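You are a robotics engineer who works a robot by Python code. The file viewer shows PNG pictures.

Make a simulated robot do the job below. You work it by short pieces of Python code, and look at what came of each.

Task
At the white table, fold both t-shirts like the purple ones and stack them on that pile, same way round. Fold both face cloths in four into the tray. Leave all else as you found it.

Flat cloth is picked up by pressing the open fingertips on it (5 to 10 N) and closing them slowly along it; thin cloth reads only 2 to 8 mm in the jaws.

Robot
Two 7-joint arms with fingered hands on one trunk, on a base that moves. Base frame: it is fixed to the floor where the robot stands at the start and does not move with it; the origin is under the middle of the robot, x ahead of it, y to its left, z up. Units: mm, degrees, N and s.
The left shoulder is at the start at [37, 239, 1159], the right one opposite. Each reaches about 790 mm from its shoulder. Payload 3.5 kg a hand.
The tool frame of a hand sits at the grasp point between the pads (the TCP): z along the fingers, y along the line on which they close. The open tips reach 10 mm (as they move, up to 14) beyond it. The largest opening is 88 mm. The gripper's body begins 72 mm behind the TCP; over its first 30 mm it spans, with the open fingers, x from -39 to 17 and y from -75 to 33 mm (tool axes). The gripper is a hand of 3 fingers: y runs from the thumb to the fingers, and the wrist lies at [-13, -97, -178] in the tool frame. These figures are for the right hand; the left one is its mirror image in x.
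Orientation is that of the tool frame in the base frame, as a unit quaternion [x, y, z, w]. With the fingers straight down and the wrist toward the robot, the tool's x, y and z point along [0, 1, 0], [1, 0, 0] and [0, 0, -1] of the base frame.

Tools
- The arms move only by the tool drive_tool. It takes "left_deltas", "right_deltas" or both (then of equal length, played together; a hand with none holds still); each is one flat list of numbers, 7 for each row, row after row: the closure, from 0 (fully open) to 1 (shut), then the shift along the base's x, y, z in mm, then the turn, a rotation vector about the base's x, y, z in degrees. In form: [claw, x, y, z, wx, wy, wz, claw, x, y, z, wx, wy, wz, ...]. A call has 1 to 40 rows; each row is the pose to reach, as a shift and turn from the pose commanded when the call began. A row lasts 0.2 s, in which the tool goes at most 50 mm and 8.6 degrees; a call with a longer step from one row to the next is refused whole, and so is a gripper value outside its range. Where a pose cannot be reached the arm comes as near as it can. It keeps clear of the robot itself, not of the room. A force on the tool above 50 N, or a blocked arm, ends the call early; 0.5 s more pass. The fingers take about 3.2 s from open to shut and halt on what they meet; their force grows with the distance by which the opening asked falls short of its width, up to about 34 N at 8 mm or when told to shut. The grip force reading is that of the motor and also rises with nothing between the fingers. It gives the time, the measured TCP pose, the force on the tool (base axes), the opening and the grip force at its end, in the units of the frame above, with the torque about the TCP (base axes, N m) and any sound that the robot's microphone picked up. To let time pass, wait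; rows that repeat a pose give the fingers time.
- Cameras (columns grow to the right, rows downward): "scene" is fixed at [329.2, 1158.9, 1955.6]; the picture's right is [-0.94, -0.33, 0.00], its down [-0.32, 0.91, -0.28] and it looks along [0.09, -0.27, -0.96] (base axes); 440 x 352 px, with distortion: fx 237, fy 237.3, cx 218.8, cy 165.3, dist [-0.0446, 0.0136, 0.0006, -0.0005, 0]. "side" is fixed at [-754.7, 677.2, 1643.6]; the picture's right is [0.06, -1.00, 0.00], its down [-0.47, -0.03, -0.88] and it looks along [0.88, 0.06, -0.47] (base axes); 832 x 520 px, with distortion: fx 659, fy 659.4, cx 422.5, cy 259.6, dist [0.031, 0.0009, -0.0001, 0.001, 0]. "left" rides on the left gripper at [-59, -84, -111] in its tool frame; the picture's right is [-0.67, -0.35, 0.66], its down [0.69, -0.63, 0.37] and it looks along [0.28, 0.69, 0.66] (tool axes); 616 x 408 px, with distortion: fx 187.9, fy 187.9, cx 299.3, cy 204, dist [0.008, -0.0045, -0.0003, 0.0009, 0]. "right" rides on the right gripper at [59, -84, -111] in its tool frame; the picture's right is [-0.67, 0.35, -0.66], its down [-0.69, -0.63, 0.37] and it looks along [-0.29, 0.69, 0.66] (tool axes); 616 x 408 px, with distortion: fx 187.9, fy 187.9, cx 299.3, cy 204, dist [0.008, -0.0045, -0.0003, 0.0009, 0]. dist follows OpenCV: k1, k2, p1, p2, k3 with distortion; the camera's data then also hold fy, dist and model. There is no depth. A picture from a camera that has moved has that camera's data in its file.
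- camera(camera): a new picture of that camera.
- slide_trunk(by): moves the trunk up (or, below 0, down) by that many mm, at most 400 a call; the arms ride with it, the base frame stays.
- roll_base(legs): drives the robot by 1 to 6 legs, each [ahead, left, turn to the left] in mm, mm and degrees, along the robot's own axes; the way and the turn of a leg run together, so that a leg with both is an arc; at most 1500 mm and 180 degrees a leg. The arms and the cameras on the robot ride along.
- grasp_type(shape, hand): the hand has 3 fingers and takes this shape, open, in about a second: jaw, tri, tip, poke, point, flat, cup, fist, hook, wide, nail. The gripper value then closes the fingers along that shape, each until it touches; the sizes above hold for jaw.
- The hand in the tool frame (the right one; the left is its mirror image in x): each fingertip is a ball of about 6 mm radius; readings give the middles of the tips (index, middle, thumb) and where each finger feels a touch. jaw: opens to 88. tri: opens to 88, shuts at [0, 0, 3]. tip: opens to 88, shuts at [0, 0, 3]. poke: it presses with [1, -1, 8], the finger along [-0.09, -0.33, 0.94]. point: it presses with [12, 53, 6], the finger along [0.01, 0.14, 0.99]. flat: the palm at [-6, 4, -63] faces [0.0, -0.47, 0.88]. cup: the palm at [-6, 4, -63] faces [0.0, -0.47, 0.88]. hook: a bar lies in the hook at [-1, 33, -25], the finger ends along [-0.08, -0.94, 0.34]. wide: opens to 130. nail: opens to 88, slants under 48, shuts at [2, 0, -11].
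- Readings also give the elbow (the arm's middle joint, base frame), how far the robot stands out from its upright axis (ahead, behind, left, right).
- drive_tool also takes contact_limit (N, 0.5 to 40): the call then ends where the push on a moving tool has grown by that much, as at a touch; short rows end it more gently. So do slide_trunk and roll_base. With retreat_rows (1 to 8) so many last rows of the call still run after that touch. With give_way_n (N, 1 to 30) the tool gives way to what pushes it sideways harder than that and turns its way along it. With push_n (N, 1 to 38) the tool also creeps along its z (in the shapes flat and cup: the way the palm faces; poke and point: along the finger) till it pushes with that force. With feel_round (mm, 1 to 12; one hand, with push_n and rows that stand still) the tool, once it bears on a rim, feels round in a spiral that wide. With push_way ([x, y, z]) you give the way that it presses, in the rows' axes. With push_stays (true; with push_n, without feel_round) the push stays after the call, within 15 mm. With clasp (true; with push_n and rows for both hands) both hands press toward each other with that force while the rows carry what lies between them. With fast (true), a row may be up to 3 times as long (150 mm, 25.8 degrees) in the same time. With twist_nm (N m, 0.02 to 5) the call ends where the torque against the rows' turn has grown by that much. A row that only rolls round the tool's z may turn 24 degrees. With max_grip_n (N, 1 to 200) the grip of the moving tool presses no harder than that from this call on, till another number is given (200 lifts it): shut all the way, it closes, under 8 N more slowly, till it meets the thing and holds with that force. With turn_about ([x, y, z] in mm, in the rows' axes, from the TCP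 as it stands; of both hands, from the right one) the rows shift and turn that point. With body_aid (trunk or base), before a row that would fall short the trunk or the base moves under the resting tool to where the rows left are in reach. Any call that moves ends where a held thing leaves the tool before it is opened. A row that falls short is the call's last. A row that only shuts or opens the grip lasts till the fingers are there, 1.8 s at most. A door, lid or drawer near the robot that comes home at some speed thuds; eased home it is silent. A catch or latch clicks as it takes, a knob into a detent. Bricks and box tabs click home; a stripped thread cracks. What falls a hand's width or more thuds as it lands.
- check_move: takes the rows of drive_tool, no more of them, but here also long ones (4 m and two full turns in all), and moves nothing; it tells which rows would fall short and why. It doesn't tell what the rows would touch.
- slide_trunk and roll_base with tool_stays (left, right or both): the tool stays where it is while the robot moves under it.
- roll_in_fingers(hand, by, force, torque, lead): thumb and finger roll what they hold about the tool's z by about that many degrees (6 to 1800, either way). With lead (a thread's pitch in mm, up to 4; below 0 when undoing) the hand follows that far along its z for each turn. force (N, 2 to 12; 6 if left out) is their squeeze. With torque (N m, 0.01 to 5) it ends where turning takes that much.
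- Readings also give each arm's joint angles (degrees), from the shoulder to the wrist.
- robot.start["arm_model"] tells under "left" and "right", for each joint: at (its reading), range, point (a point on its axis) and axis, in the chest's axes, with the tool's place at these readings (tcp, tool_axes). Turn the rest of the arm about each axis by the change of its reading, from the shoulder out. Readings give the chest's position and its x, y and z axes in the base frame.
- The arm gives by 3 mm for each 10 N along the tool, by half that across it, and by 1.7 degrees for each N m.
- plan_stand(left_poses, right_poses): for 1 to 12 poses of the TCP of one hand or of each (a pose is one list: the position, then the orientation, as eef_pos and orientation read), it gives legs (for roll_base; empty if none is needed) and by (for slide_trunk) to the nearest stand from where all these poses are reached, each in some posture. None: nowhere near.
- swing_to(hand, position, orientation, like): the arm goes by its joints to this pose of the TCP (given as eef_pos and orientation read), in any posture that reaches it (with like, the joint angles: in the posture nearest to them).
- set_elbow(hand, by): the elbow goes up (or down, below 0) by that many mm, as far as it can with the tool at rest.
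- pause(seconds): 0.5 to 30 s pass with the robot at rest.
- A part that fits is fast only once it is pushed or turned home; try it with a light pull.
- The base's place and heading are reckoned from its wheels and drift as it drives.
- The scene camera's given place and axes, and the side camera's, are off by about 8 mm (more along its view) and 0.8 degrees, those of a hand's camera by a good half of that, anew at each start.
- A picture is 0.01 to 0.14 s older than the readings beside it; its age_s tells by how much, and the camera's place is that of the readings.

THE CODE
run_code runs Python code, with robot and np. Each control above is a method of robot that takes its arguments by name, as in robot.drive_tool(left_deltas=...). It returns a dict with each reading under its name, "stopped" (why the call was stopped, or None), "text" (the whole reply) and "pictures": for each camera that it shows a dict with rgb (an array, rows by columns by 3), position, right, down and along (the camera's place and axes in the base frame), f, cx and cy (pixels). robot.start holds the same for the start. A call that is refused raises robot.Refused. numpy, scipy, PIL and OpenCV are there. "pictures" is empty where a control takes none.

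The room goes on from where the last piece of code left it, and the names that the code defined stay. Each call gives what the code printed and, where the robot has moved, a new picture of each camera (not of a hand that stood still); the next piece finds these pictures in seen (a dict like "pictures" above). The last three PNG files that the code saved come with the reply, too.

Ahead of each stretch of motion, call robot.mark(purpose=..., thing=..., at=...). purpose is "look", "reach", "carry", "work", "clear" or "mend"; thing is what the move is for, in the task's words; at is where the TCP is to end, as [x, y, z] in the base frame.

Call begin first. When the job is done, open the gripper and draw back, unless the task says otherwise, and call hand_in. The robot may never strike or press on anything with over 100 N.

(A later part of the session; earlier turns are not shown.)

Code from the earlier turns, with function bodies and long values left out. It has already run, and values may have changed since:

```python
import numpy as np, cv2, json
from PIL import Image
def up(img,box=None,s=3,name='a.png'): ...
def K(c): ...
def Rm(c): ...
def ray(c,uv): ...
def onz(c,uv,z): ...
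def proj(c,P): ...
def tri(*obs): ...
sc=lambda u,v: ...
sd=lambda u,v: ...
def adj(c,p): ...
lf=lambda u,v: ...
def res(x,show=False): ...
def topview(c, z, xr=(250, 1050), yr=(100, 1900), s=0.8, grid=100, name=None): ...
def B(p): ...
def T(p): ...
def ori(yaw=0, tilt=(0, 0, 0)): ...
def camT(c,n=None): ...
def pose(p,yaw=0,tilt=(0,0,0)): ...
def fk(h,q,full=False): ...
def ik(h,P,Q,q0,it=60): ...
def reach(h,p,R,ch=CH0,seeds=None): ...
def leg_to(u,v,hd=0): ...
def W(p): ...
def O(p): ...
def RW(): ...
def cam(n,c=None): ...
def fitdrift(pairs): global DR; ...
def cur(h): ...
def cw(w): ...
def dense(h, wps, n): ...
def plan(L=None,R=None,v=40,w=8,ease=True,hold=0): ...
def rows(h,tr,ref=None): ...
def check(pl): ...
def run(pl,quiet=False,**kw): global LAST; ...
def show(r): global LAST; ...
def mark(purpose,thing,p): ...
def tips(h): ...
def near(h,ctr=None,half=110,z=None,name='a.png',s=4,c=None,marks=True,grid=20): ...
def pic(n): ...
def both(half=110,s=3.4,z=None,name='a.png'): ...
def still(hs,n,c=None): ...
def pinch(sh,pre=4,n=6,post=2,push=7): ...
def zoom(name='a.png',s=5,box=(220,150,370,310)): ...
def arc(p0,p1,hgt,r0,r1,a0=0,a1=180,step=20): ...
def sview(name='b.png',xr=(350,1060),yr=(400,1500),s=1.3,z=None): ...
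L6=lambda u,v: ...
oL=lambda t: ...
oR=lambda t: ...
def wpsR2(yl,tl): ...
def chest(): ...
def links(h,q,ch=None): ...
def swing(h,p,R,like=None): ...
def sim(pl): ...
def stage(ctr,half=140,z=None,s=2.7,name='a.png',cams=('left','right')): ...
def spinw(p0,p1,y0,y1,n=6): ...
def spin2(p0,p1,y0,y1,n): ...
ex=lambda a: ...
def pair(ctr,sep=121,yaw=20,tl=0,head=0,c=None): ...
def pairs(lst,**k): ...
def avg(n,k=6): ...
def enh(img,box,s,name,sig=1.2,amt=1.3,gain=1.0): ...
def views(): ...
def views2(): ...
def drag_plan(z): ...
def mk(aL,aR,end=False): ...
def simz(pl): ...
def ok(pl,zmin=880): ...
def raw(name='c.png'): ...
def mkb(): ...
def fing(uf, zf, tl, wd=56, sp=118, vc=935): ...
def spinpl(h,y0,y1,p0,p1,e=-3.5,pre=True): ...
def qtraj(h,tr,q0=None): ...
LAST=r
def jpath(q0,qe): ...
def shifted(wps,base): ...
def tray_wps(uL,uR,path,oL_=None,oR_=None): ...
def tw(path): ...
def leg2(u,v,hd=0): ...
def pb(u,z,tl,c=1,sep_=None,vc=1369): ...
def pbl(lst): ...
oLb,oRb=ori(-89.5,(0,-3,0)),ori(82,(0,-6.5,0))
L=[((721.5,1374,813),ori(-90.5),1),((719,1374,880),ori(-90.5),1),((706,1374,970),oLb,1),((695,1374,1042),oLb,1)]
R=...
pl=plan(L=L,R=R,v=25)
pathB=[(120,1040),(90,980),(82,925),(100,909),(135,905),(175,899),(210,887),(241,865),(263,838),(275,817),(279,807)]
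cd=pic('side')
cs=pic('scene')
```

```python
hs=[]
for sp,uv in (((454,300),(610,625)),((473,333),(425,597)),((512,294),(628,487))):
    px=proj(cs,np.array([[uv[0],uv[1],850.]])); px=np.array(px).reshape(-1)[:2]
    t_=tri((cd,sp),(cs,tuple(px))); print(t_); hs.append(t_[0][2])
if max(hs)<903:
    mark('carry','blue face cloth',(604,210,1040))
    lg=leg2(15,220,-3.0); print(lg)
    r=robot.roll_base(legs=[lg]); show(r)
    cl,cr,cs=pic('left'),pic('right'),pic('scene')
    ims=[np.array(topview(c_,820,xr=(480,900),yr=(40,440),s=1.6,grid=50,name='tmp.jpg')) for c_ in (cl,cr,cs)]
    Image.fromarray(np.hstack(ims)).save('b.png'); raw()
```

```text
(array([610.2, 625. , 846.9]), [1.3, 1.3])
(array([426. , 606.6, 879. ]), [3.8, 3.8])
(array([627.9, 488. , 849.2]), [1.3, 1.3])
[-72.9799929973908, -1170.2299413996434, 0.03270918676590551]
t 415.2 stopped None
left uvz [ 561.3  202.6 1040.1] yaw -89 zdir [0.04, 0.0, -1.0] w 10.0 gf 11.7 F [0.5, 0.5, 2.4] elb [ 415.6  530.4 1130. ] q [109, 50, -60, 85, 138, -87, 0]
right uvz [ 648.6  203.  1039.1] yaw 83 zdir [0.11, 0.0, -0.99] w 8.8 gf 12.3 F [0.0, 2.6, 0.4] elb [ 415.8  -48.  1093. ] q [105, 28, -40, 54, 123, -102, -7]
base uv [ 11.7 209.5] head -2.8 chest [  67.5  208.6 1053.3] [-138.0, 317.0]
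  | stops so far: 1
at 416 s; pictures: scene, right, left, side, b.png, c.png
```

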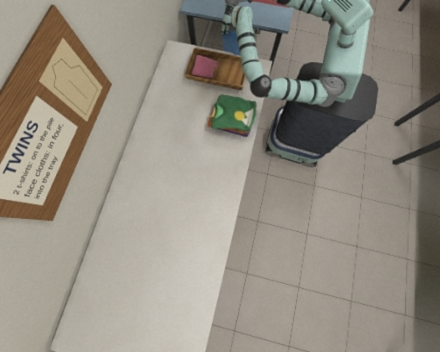

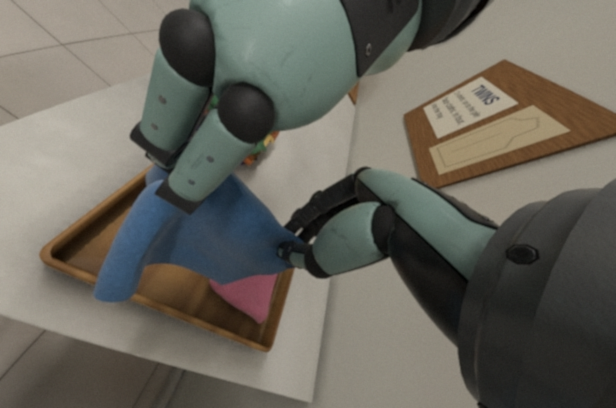

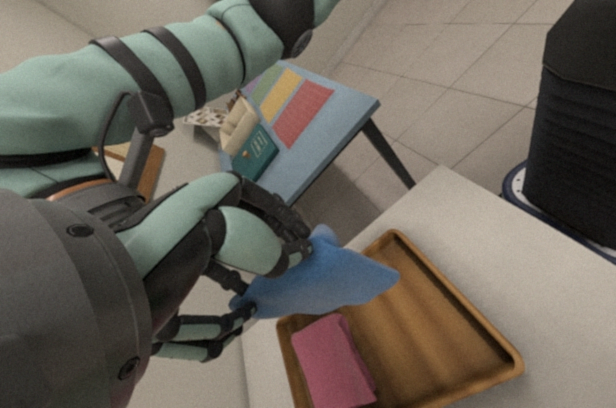

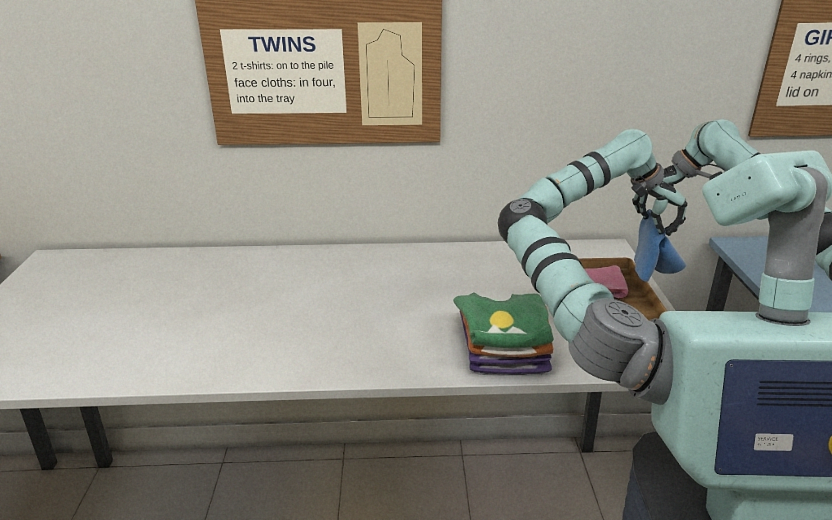

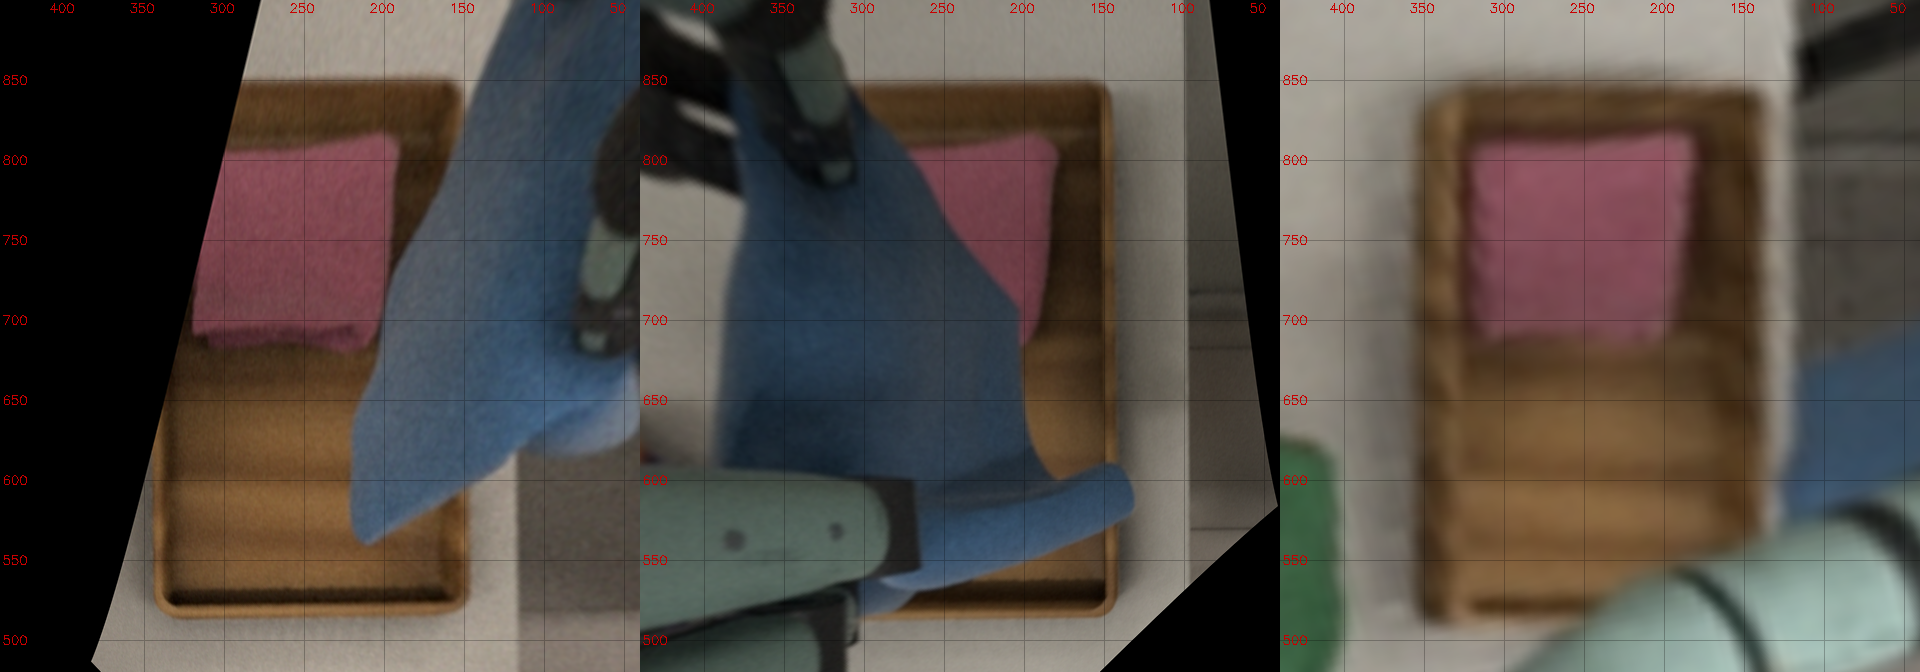

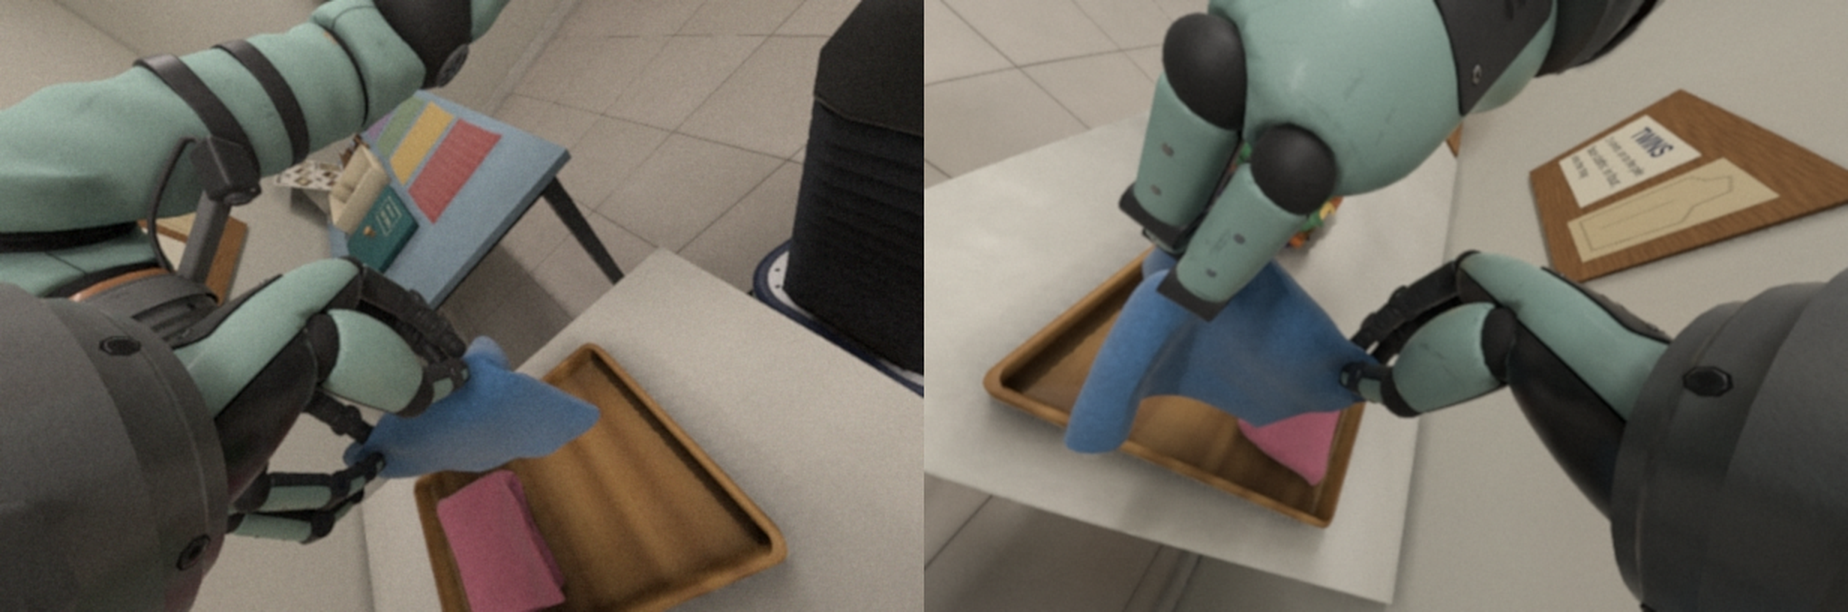

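```python
def twb(path): 
    return [((558,v,z),oLb,1) for v,z in path],[((646,v,z-1),oRb,1) for v,z in path]
L,R=twb([(150,1015),(108,975),(95,940),(99,918),(118,908),(150,905),(188,899),(222,887)])
pl=plan(L=L,R=R,v=24)
if ok(pl,940):
    mark('carry','blue face cloth',(602,222,887))
    run(pl); raw()
    cl,cr=avg('left',3),avg('right',3)
    for c_ in (cl,cr): c_['rgb']=np.clip(c_['rgb']*1.25,0,255).astype(np.uint8)
    ims=[np.array(topview(c_,z,xr=(490,760),yr=(110,380),s=3,grid=20,name='tmp.jpg')) for c_,z in ((cl,795),(cr,795))]
    Image.fromarray(np.hstack(ims)).save('b.png')
```

```text
14 rows in reach
{'left': (1043, 0, 95, [90.0, 52.0, -63.0, 95.0, 121.0, -71.0, -9.0]), 'right': (991, 0, 72, [88.0, 24.0, -42.0, 63.0, 106.0, -87.0, -13.0])}
t 418.9 stopped None
left uvz [557.5 222.2 887.2] yaw -89 zdir [0.05, 0.0, -1.0] w 10.0 gf 11.8 F [0.5, 0.7, 4.4] elb [ 409.8  565.7 1044. ] q [90, 52, -62, 96, 121, -71, -8]
right uvz [645.6 221.6 885.7] yaw 82 zdir [0.11, -0.0, -0.99] w 8.8 gf 11.7 F [0.7, 2.4, 0.2] elb [408.4 -57.  992. ] q [88, 24, -42, 64, 106, -87, -12]
base uv [ 11.7 209.7] head -2.8 chest [  67.6  208.1 1053. ] [-138.0, 317.0]
  | left joints allow a turn about the tool's z of: [70.0, -140.0] | right joints allow a turn about the tool's z of: [80.0, -30.0] | stops so far: 1
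at 419 s; pictures: scene, right, left, side, c.png, b.png
```

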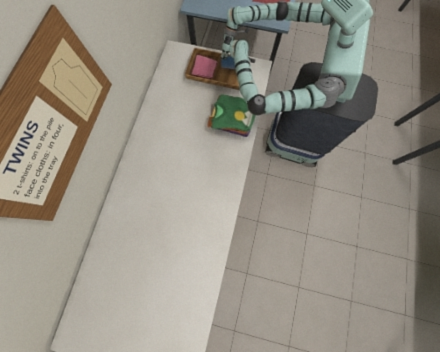

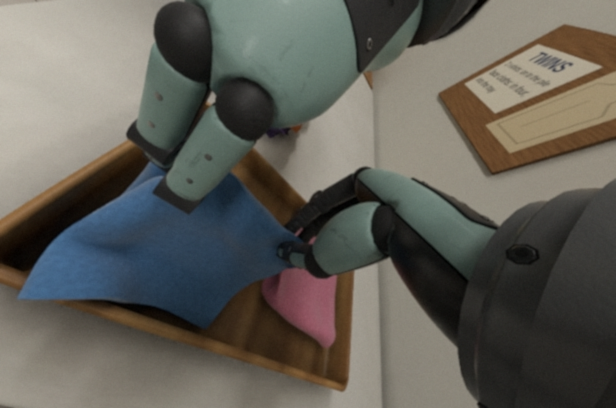

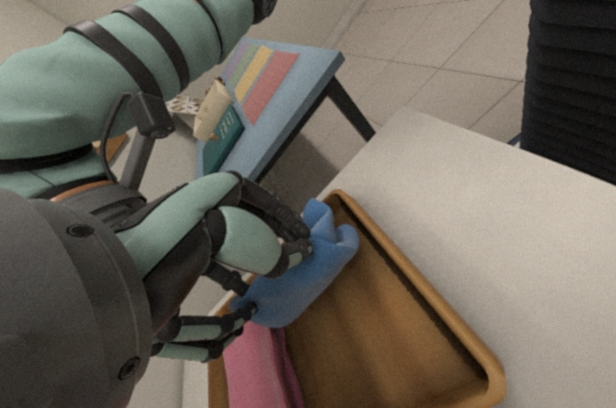

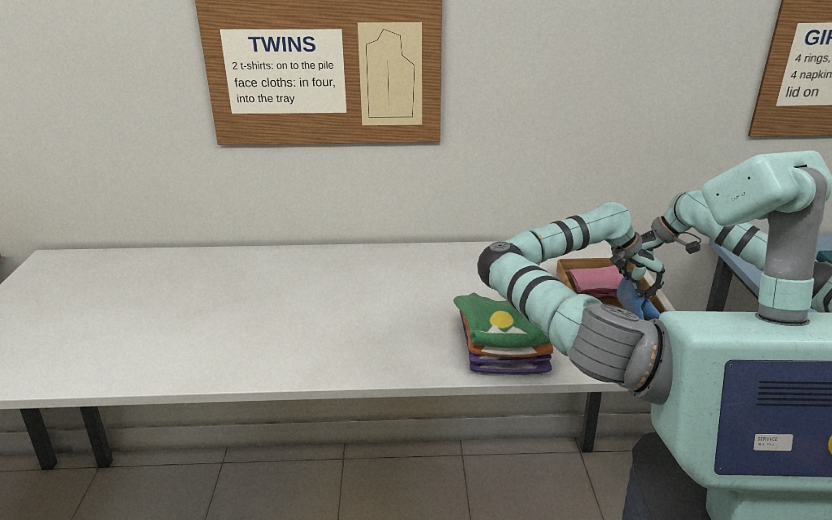

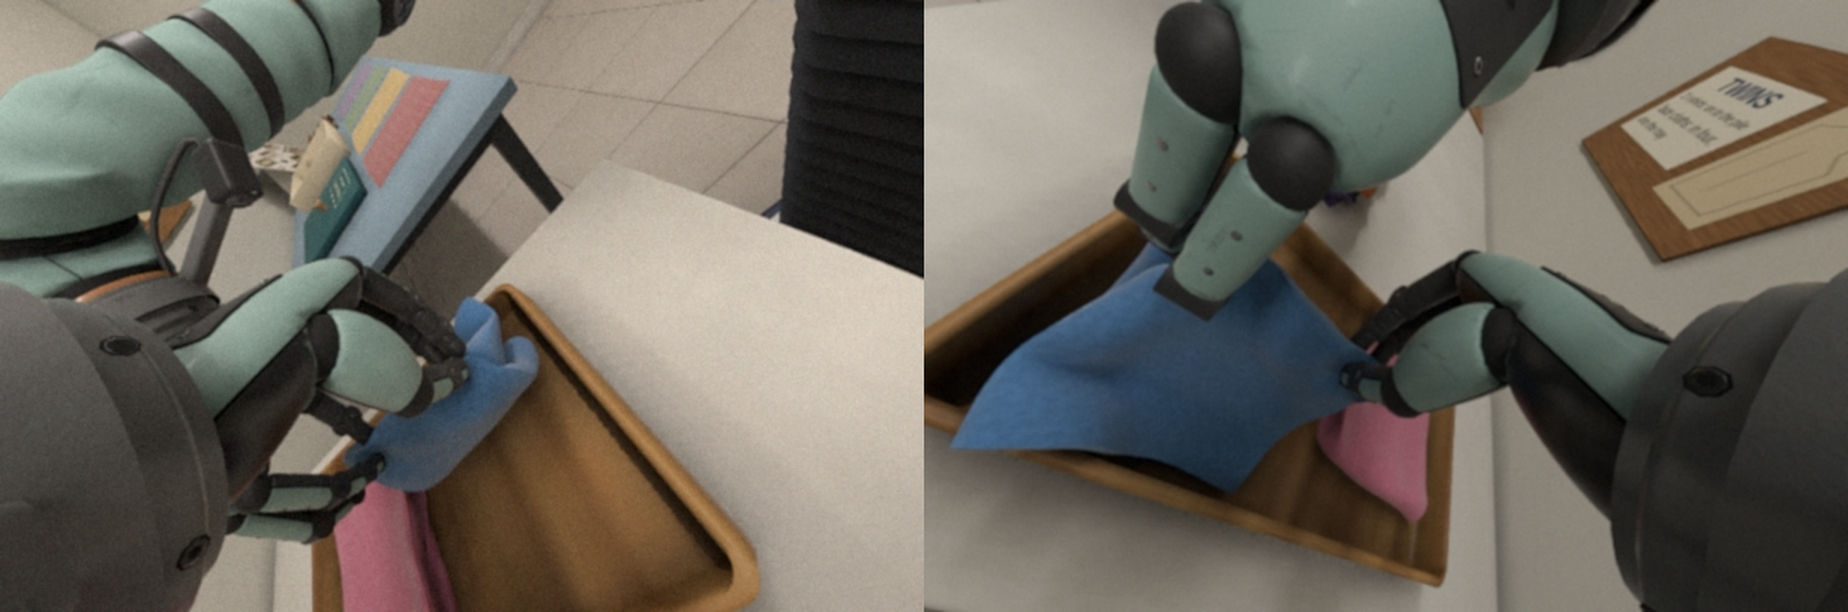

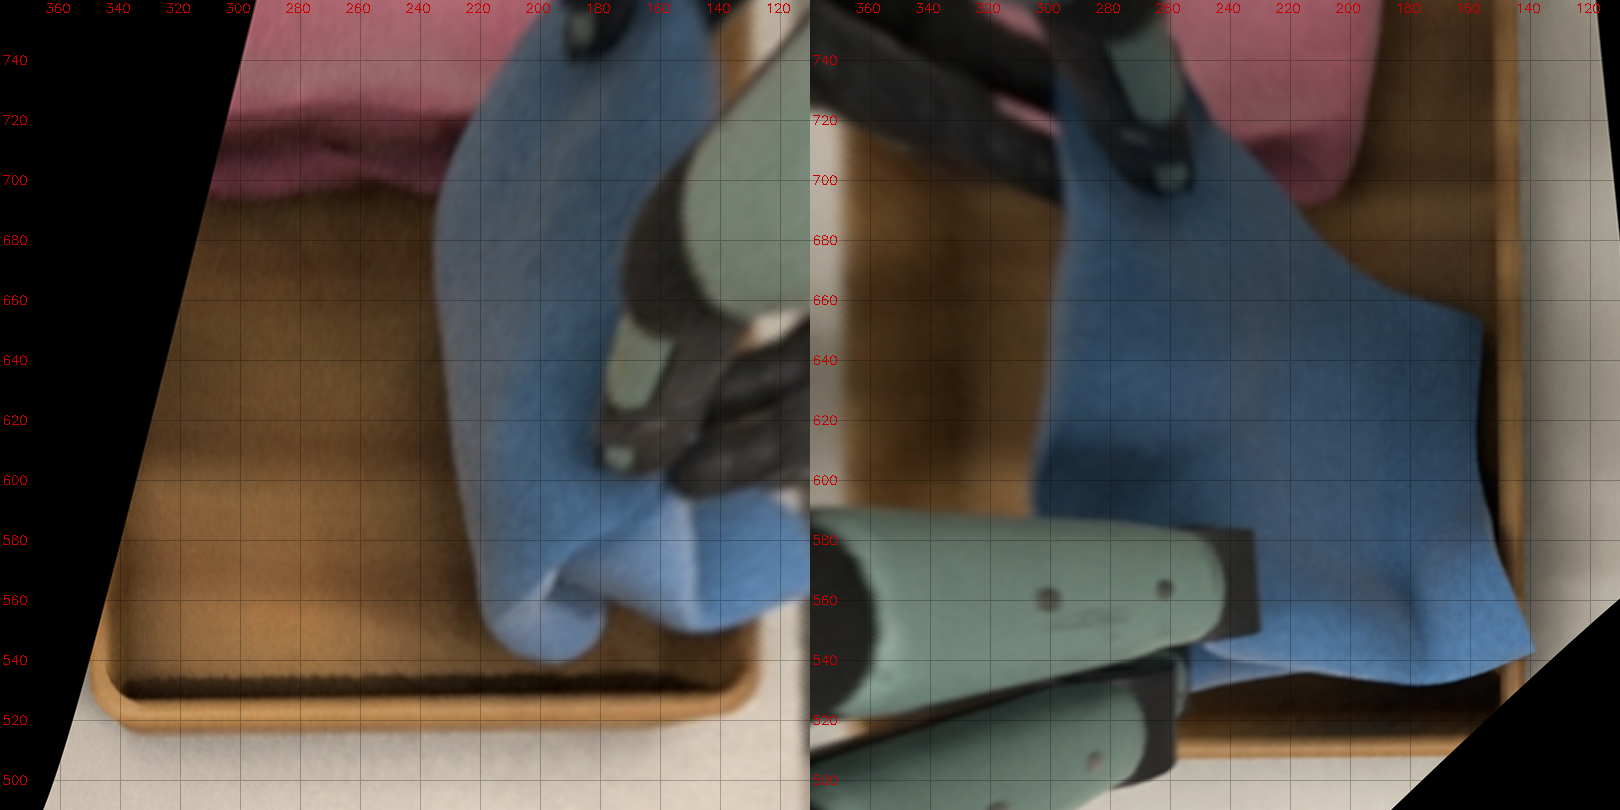

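```python
L,R=twb([(254,867),(277,841),(290,818),(294,807.5)])
pl=plan(L=L,R=R,v=16)
if ok(pl,930):
    mark('carry','blue face cloth',(602,294,807))
    run(pl); raw()
    cl,cr=avg('left',3),avg('right',3)
    for c_ in (cl,cr): c_['rgb']=np.clip(c_['rgb']*1.3,0,255).astype(np.uint8)
    ims=[np.array(topview(c_,z,xr=(490,760),yr=(110,380),s=3,grid=20,name='tmp.jpg')) for c_,z in ((cl,800),(cr,800))]
    Image.fromarray(np.hstack(ims)).save('b.png')
```

```text
8 rows in reach
{'left': (999, 0, 98, [76.0, 58.0, -60.0, 97.0, 119.0, -66.0, -23.0]), 'right': (967, 0, 62, [87.0, 10.0, -45.0, 47.0, 96.0, -75.0, -23.0])}
t 421.1 stopped None
left uvz [558.3 293.7 808.8] yaw -89 zdir [0.06, -0.0, -1.0] w 10.4 gf 12.0 F [0.6, -0.4, 4.0] elb [ 375.6  614.3 1000. ] q [76, 58, -60, 98, 118, -67, -22]
right uvz [646.3 294.3 807.7] yaw 82 zdir [0.11, -0.0, -0.99] w 8.8 gf 12.0 F [1.0, 1.0, 4.6] elb [400.8  13.9 968. ] q [87, 10, -45, 48, 96, -76, -22]
base uv [ 11.7 209.7] head -2.8 chest [  66.4  208.6 1053.3] [-138.0, 317.0]
  | left joints allow a turn about the tool's z of: [80.0, -120.0] | right joints allow a turn about the tool's z of: [80.0, -10.0] | stops so far: 1
at 421 s; pictures: scene, right, left, side, c.png, b.png
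```

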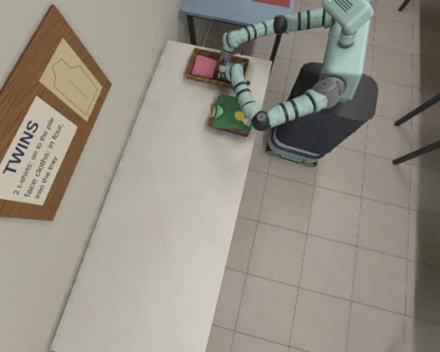

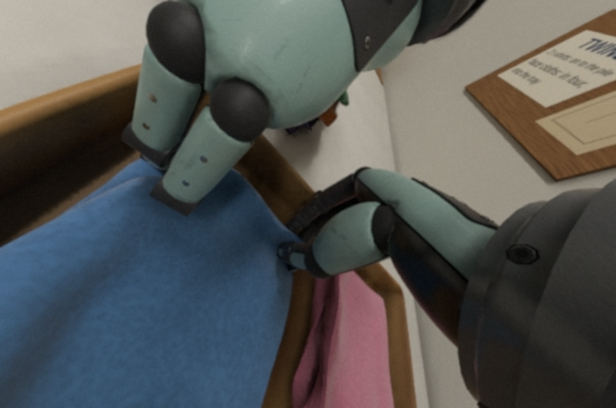

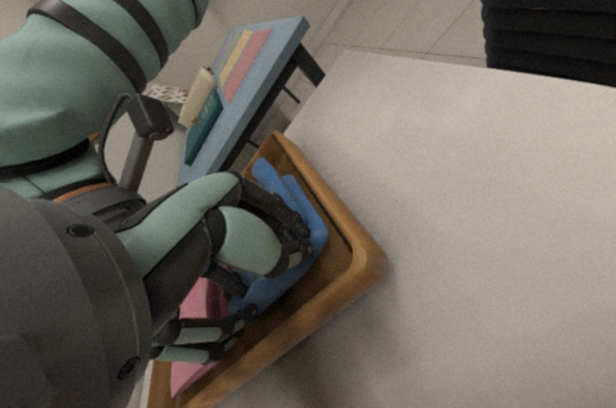

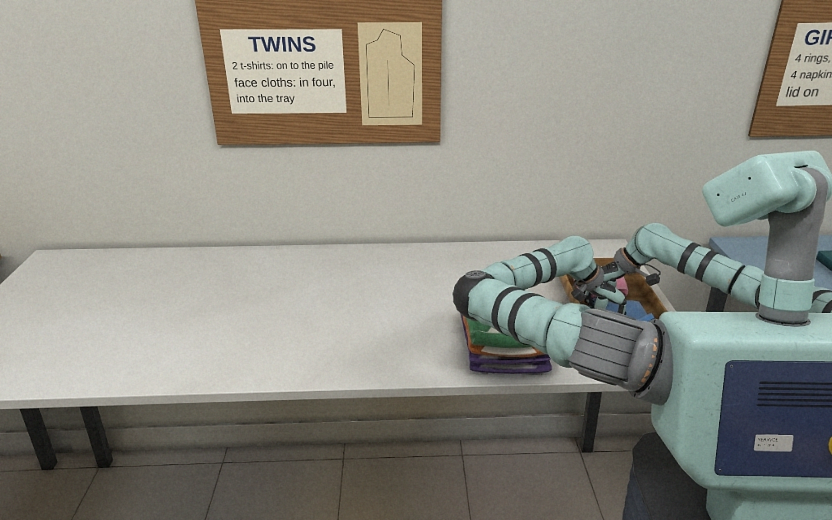

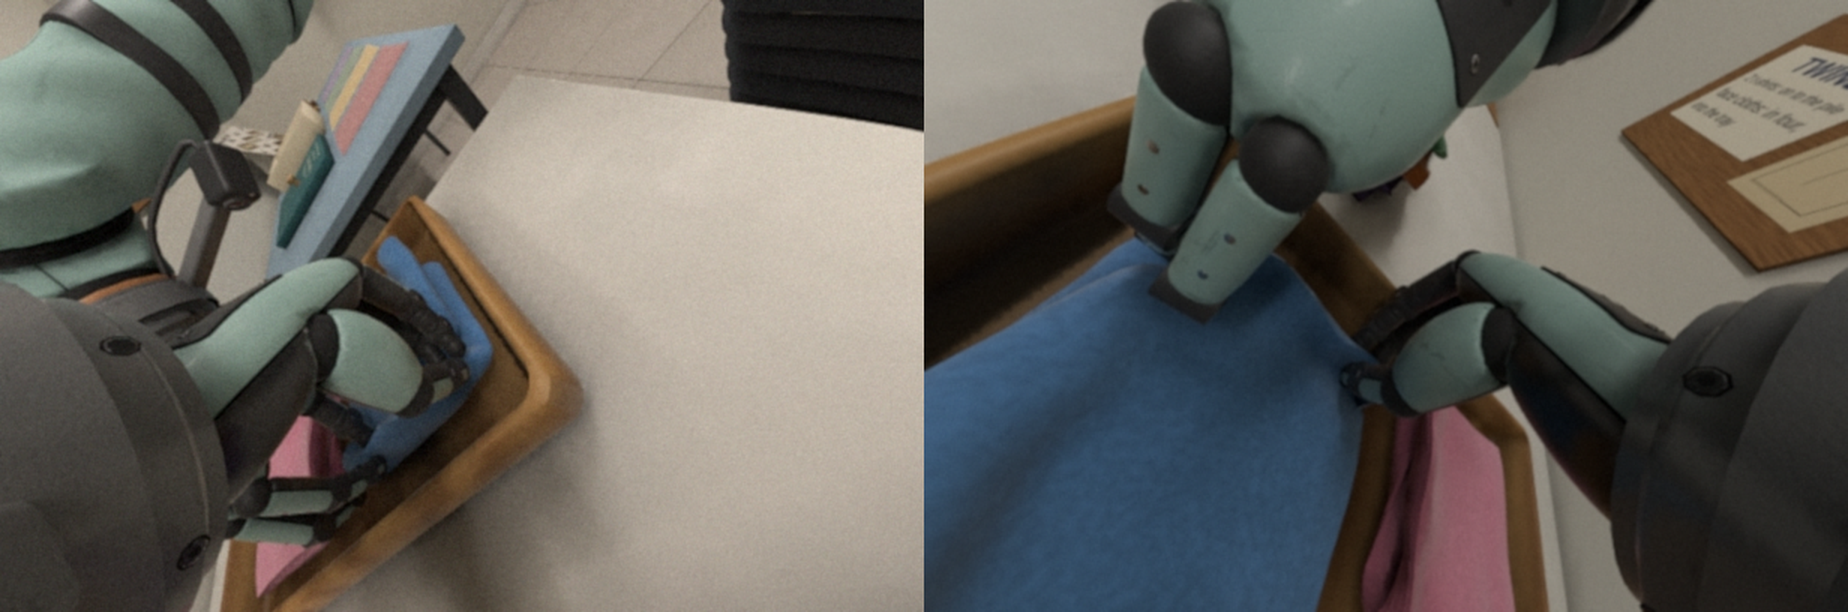

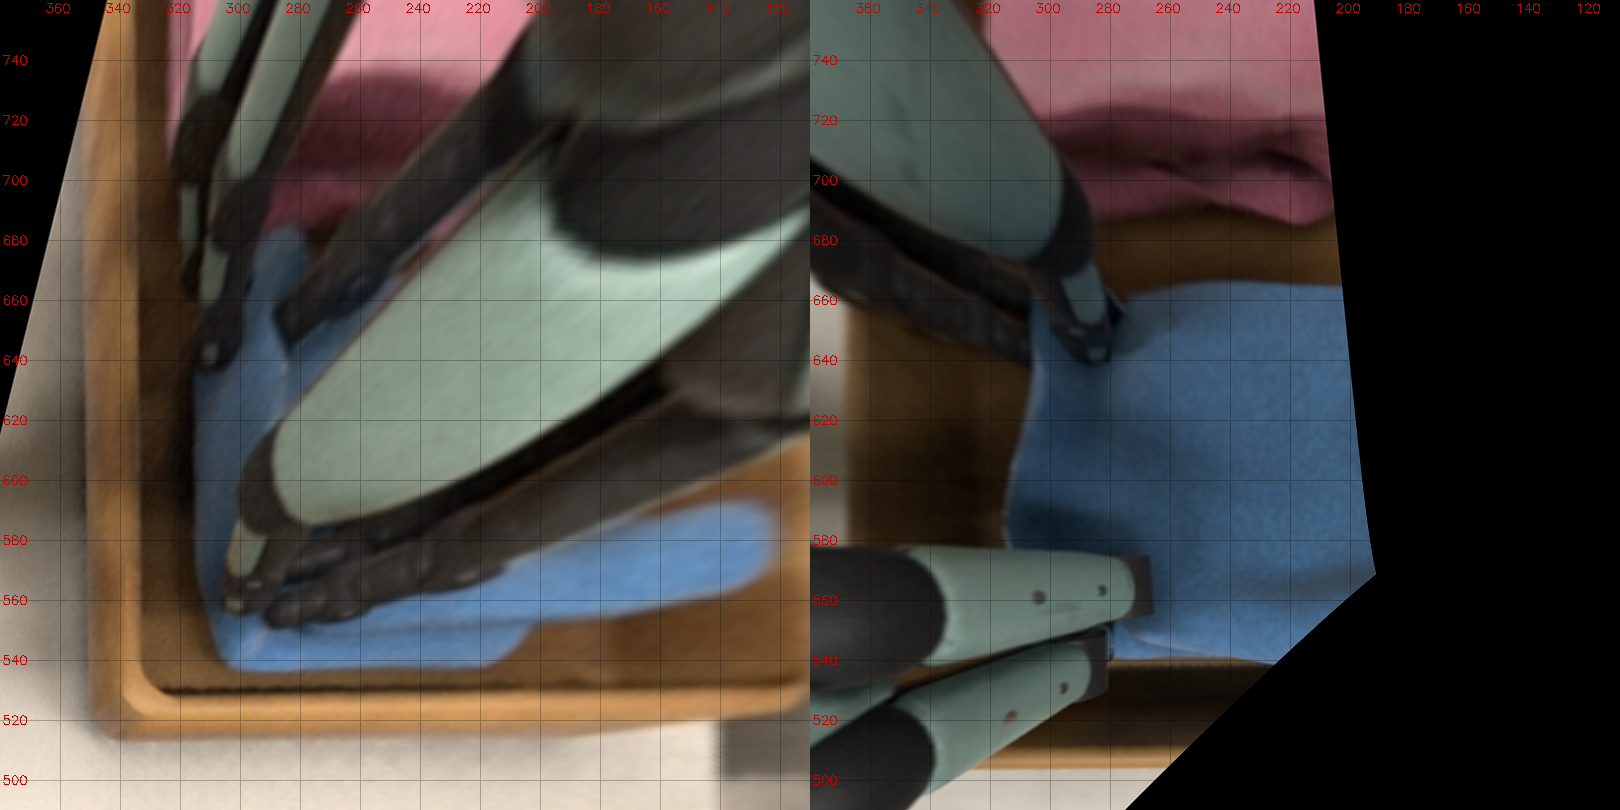

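```python
rel=[((0,0,1),cw(12)),((0,1,2),cw(18)),((0,2,4),cw(23)),((0,3,8),cw(26)),((0,3,16),cw(27)),((0,2,28),cw(27)),((0,0,48),cw(27)),((0,-10,75),cw(29)),((0,-25,100),cw(31)),((0,-38,115),cw(33))]
pl={'left':[(np.array((558,294,808.))+d,oLb,c_) for d,c_ in rel],'right':[(np.array((646,294,807.))+d,oRb,c_) for d,c_ in rel]}
if ok(pl,930):
    mark('clear','blue face cloth',(602,256,922))
    run(pl); raw()
    cl,cr=avg('left',3),avg('right',3)
    for c_ in (cl,cr): c_['rgb']=np.clip(c_['rgb']*1.3,0,255).astype(np.uint8)
    ims=[np.array(topview(c_,z,xr=(490,760),yr=(110,380),s=3,grid=20,name='tmp.jpg')) for c_,z in ((cl,802),(cr,802))]
    Image.fromarray(np.hstack(ims)).save('b.png')
```

```text
10 rows in reach
{'left': (999, 0, 99, [91.0, 57.0, -59.0, 97.0, 128.0, -76.0, -10.0]), 'right': (968, 0, 57, [94.0, 19.0, -41.0, 57.0, 106.0, -89.0, -11.0])}
t 423.8 stopped None
left uvz [558.  255.9 921.6] yaw -90 zdir [0.05, -0.0, -1.0] w 32.5 gf 0.0 F [0.3, 0.9, 1.0] elb [ 398.1  588.7 1063. ] q [92, 57, -60, 97, 128, -76, -10]
right uvz [646.1 255.8 920.9] yaw 82 zdir [0.11, 0.01, -0.99] w 32.0 gf 0.1 F [-0.7, 1.5, -0.7] elb [ 414.3  -24.5 1016. ] q [93, 20, -41, 59, 106, -90, -10]
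base uv [ 11.7 209.7] head -2.8 chest [  67.3  208.3 1053.6] [-138.0, 317.0]
  | left joints allow a turn about the tool's z of: [60.0, -140.0] | right joints allow a turn about the tool's z of: [80.0, -20.0] | stops so far: 1
at 424 s; pictures: scene, right, left, side, c.png, b.png
```

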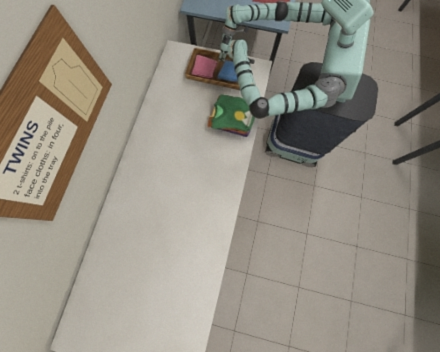

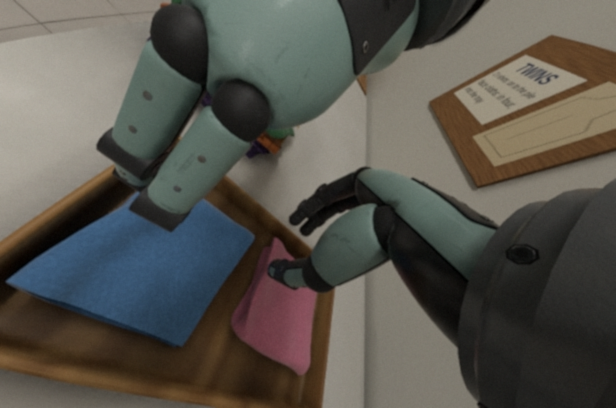

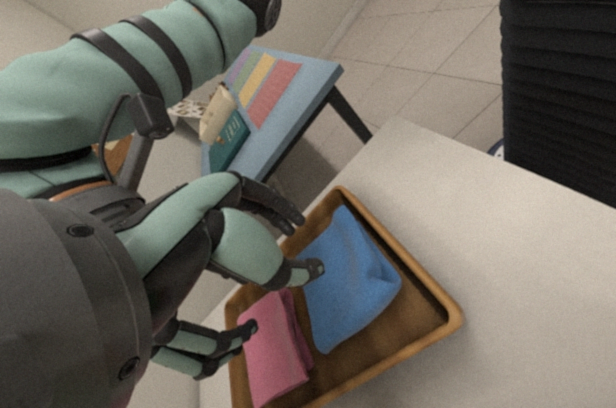

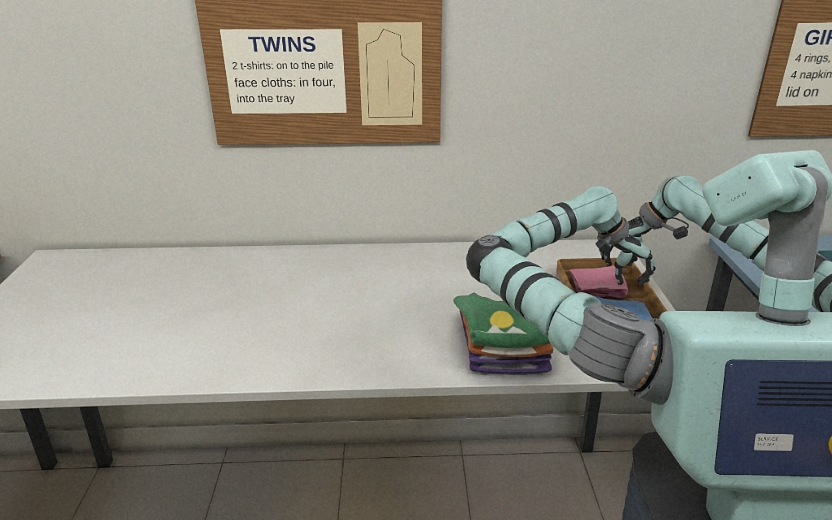

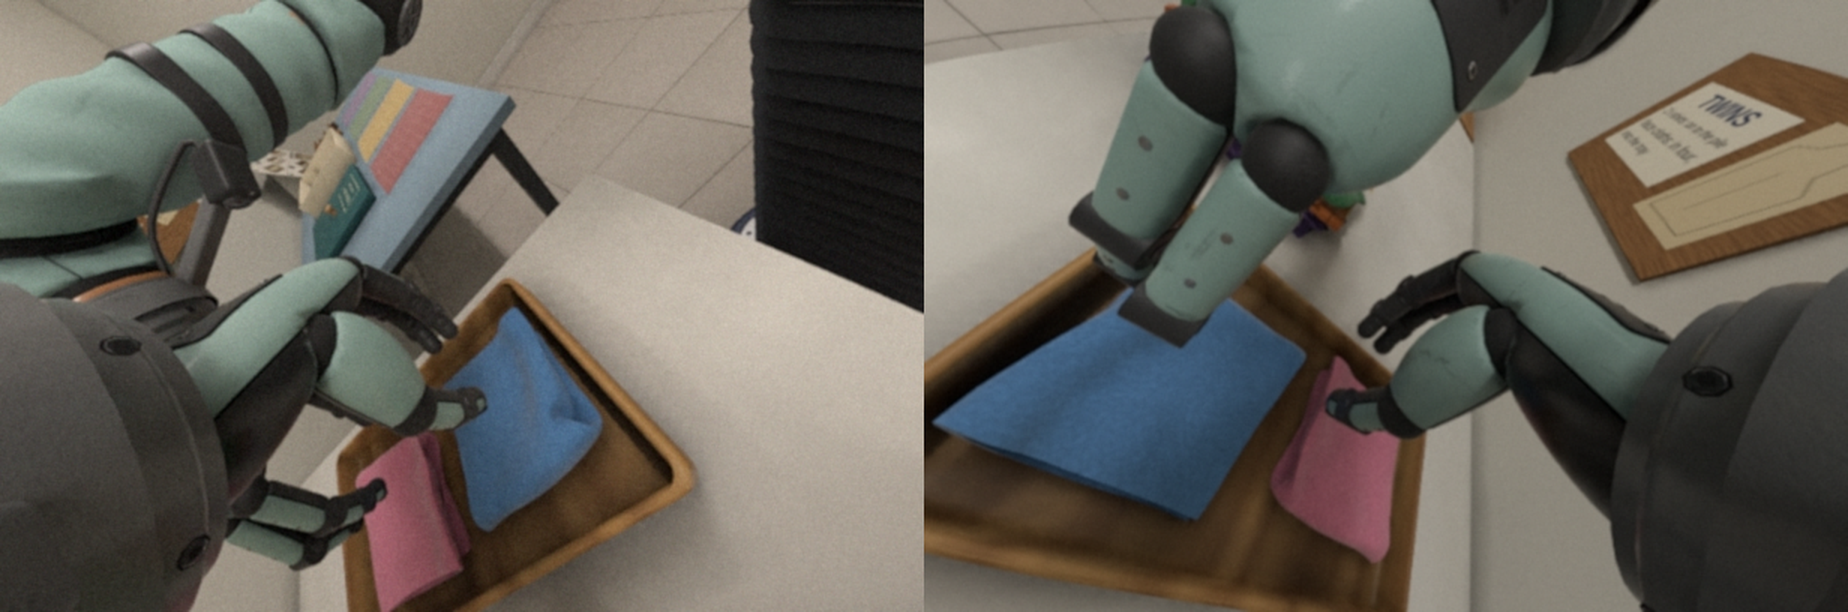

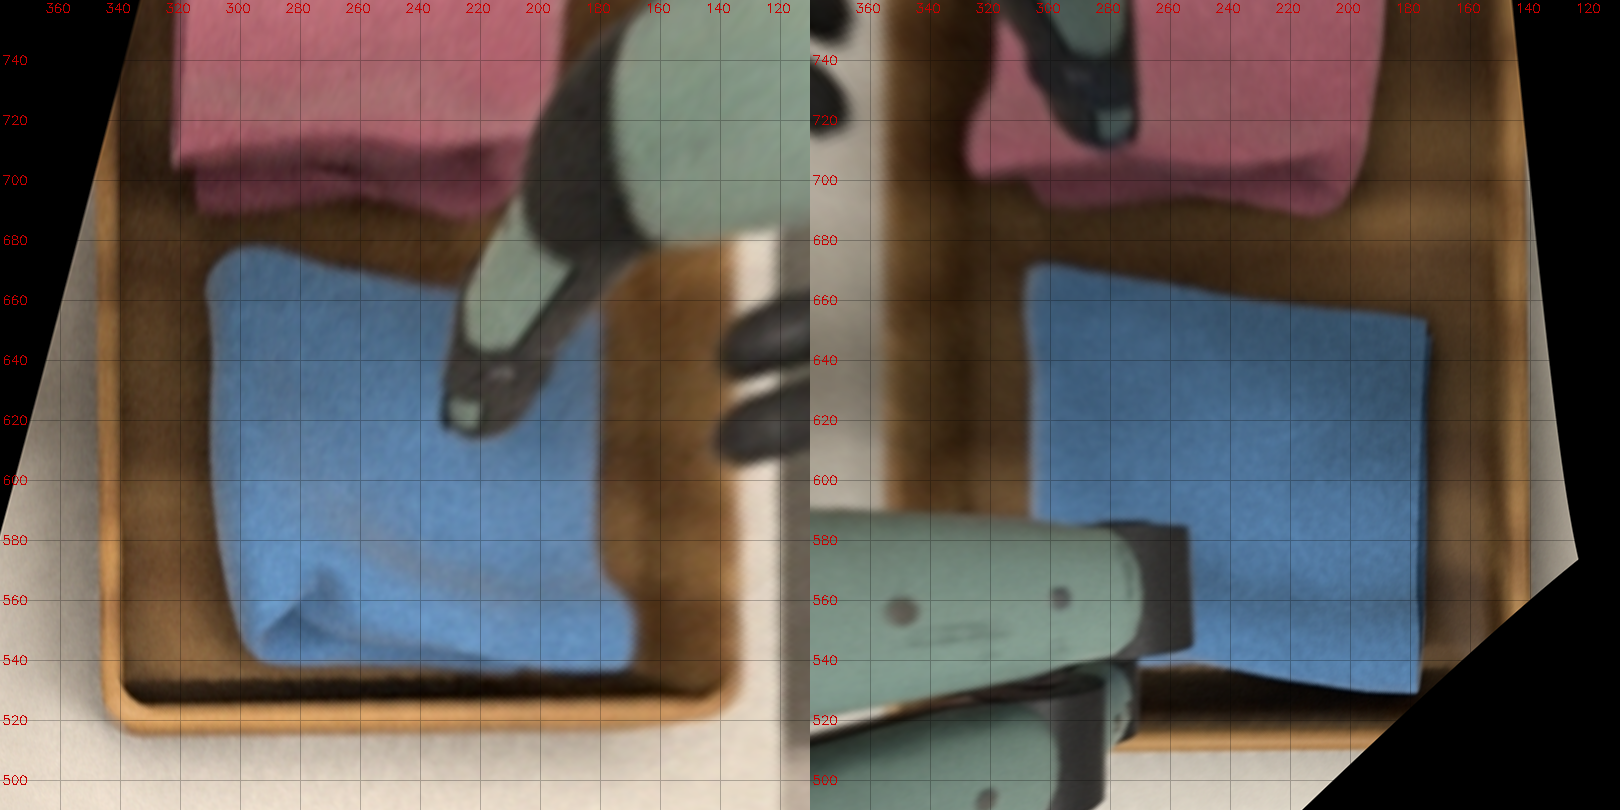

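```python
cl,cr=avg('left',6),avg('right',6)
l=np.array(up(np.clip(cl['rgb']*1.3,0,255).astype(np.uint8),(220,180,470,408),4,'tmp.jpg')); r_=np.array(up(np.clip(cr['rgb']*1.5,0,255).astype(np.uint8),(0,160,340,388),4,'tmp.jpg'))
Image.fromarray(np.hstack([l,r_])).save('a.png')
L=[((535,310,965),ori(-80,(0,-3,0)),cw(50)),((440,385,1005),ori(-60),cw(75)),((370,420,1015),ori(-50),0.)]
R=[((640,205,965),ori(76,(0,-6,0)),cw(50)),((520,70,1005),ori(58,(0,-2,0)),cw(75)),((370,0,1015),ori(45),0.)]
pl=plan(L=L,R=R,v=42,w=8); print(ok(pl,930))
for h in pl: print(qtraj(h,pl[h]).round().astype(int)[::2])
```

```text
12 rows in reach
{'left': (1070, 2, 142, [52.0, 142.0, -20.0, 142.0, 162.0, -43.0, -13.0]), 'right': (1018, 0, 141, [60.0, 99.0, -9.0, 141.0, 133.0, -79.0, 45.0])}
True
[[  91   61  -60   99  129  -75   -8    0 1070]
 [  92   75  -57  111  130  -73    2    0 1102]
 [  92   87  -56  122  132  -71   11    0 1124]
 [  93   98  -54  130  133  -68   18    0 1143]
 [  93  109  -52  138  136  -66   21    0 1159]
 [  67  125  -28  142  145  -56   12    0 1201]]
[[  94   21  -40   60  107  -91   -8    0 1018]
 [  92   33  -39   73  111  -95    5    0 1030]
 [  88   46  -38   92  115  -97   20    0 1033]
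 [  83   60  -34  110  119  -96   33    0 1045]
 [  77   75  -28  125  124  -92   42    0 1066]
 [  67   93  -16  139  131  -84   46    0 1104]]
at 424 s; pictures: scene, side
```

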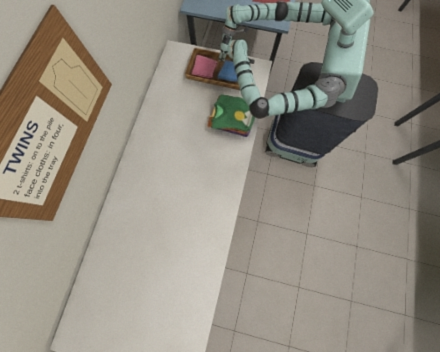

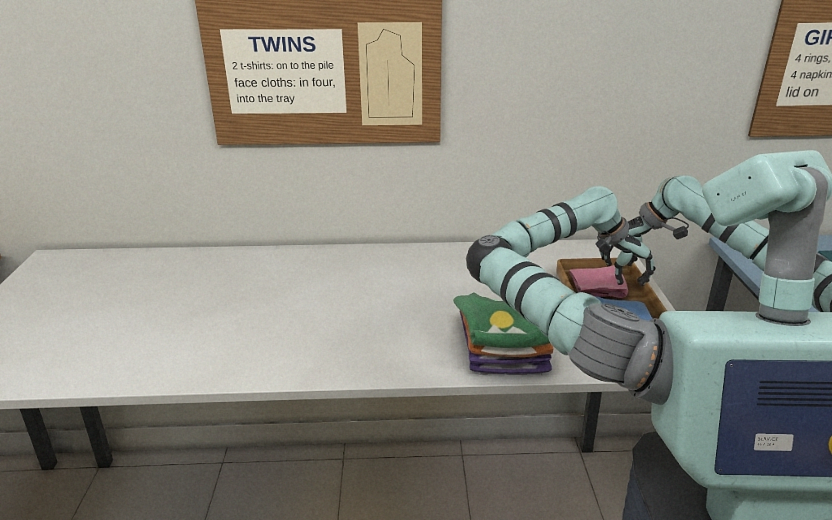

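```python
Image.fromarray(np.hstack([l,r_])).resize((1770,684)).save('z1.png')
```

```text
at 424 s; pictures: z1.png
```

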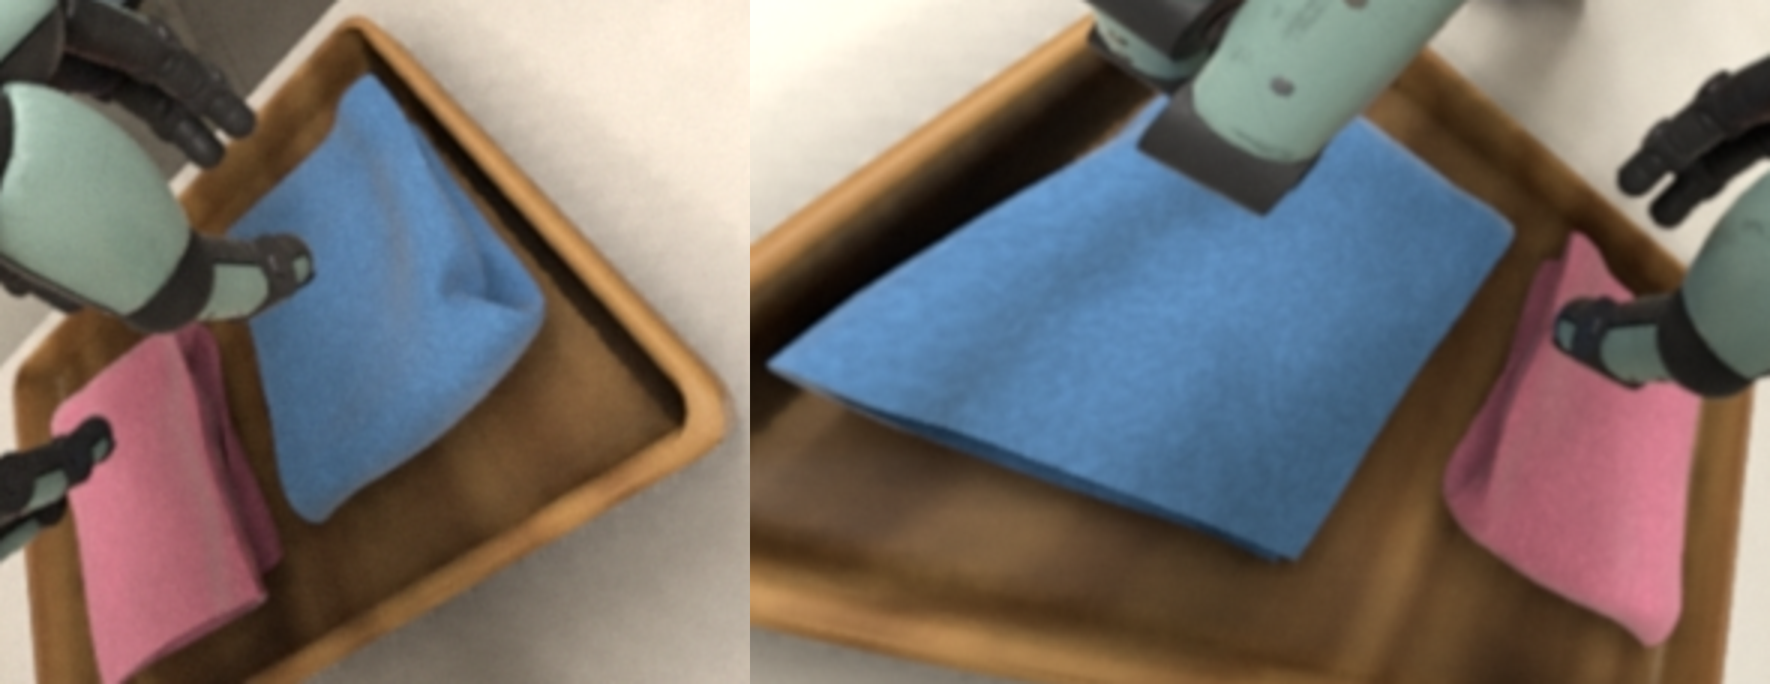

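```python
L=[((540,285,960),ori(-82,(0,-3,0)),cw(50)),((480,330,1000),ori(-66),cw(75)),((440,350,1015),ori(-55),0.)]
R=[((640,205,962),ori(77,(0,-6,0)),cw(50)),((540,90,1000),ori(62,(0,-2,0)),cw(75)),((440,50,1015),ori(50),0.)]
pl=plan(L=L,R=R,v=36,w=8,hold=1)
if ok(pl,930):
    mark('clear','face cloths',(440,200,1015))
    run(pl); raw('z0.png')
    cs=avg('scene',6); cs['rgb']=cs['rgb'].astype(np.uint8)
    topview(cs,815,xr=(360,900),yr=(80,700),s=1.8,grid=50,name='z2.png')
    cl,cr=avg('left',4),avg('right',4)
    for c_ in (cl,cr): c_['rgb']=np.clip(c_['rgb']*1.2,0,255).astype(np.uint8)
    ims=[np.array(topview(c_,z,xr=(490,880),yr=(110,380),s=2.6,grid=20,name='tmp.jpg')) for c_,z in ((cl,800),(cr,800))]
    Image.fromarray(np.hstack(ims)).save('z3.png')
```

```text
12 rows in reach
{'left': (1068, 0, 133, [101.0, 92.0, -58.0, 133.0, 126.0, -71.0, 37.0]), 'right': (1018, 0, 129, [81.0, 75.0, -31.0, 129.0, 124.0, -93.0, 51.0])}
t 426.6 stopped None
left uvz [ 440.1  349.6 1014.3] yaw -55 zdir [-0.01, -0.0, -1.0] w 88.1 gf 0.1 F [0.7, 0.0, 2.5] elb [ 272.3  693.5 1149. ] q [101, 92, -57, 133, 127, -72, 38]
right uvz [ 439.9   49.3 1014.5] yaw 50 zdir [0.0, -0.0, -1.0] w 80.1 gf 0.1 F [1.2, 2.4, -1.7] elb [ 282.1 -278.7 1086. ] q [82, 77, -32, 130, 125, -90, 49]
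base uv [ 11.7 209.7] head -2.8 chest [  66.3  208.  1053.1] [-138.0, 317.0]
  | left joints allow a turn about the tool's z of: [60.0, -120.0] | right joints allow a turn about the tool's z of: [130.0, -60.0] | stops so far: 1
at 433 s; pictures: scene, right, left, side, z0.png, z2.png, z3.png
```

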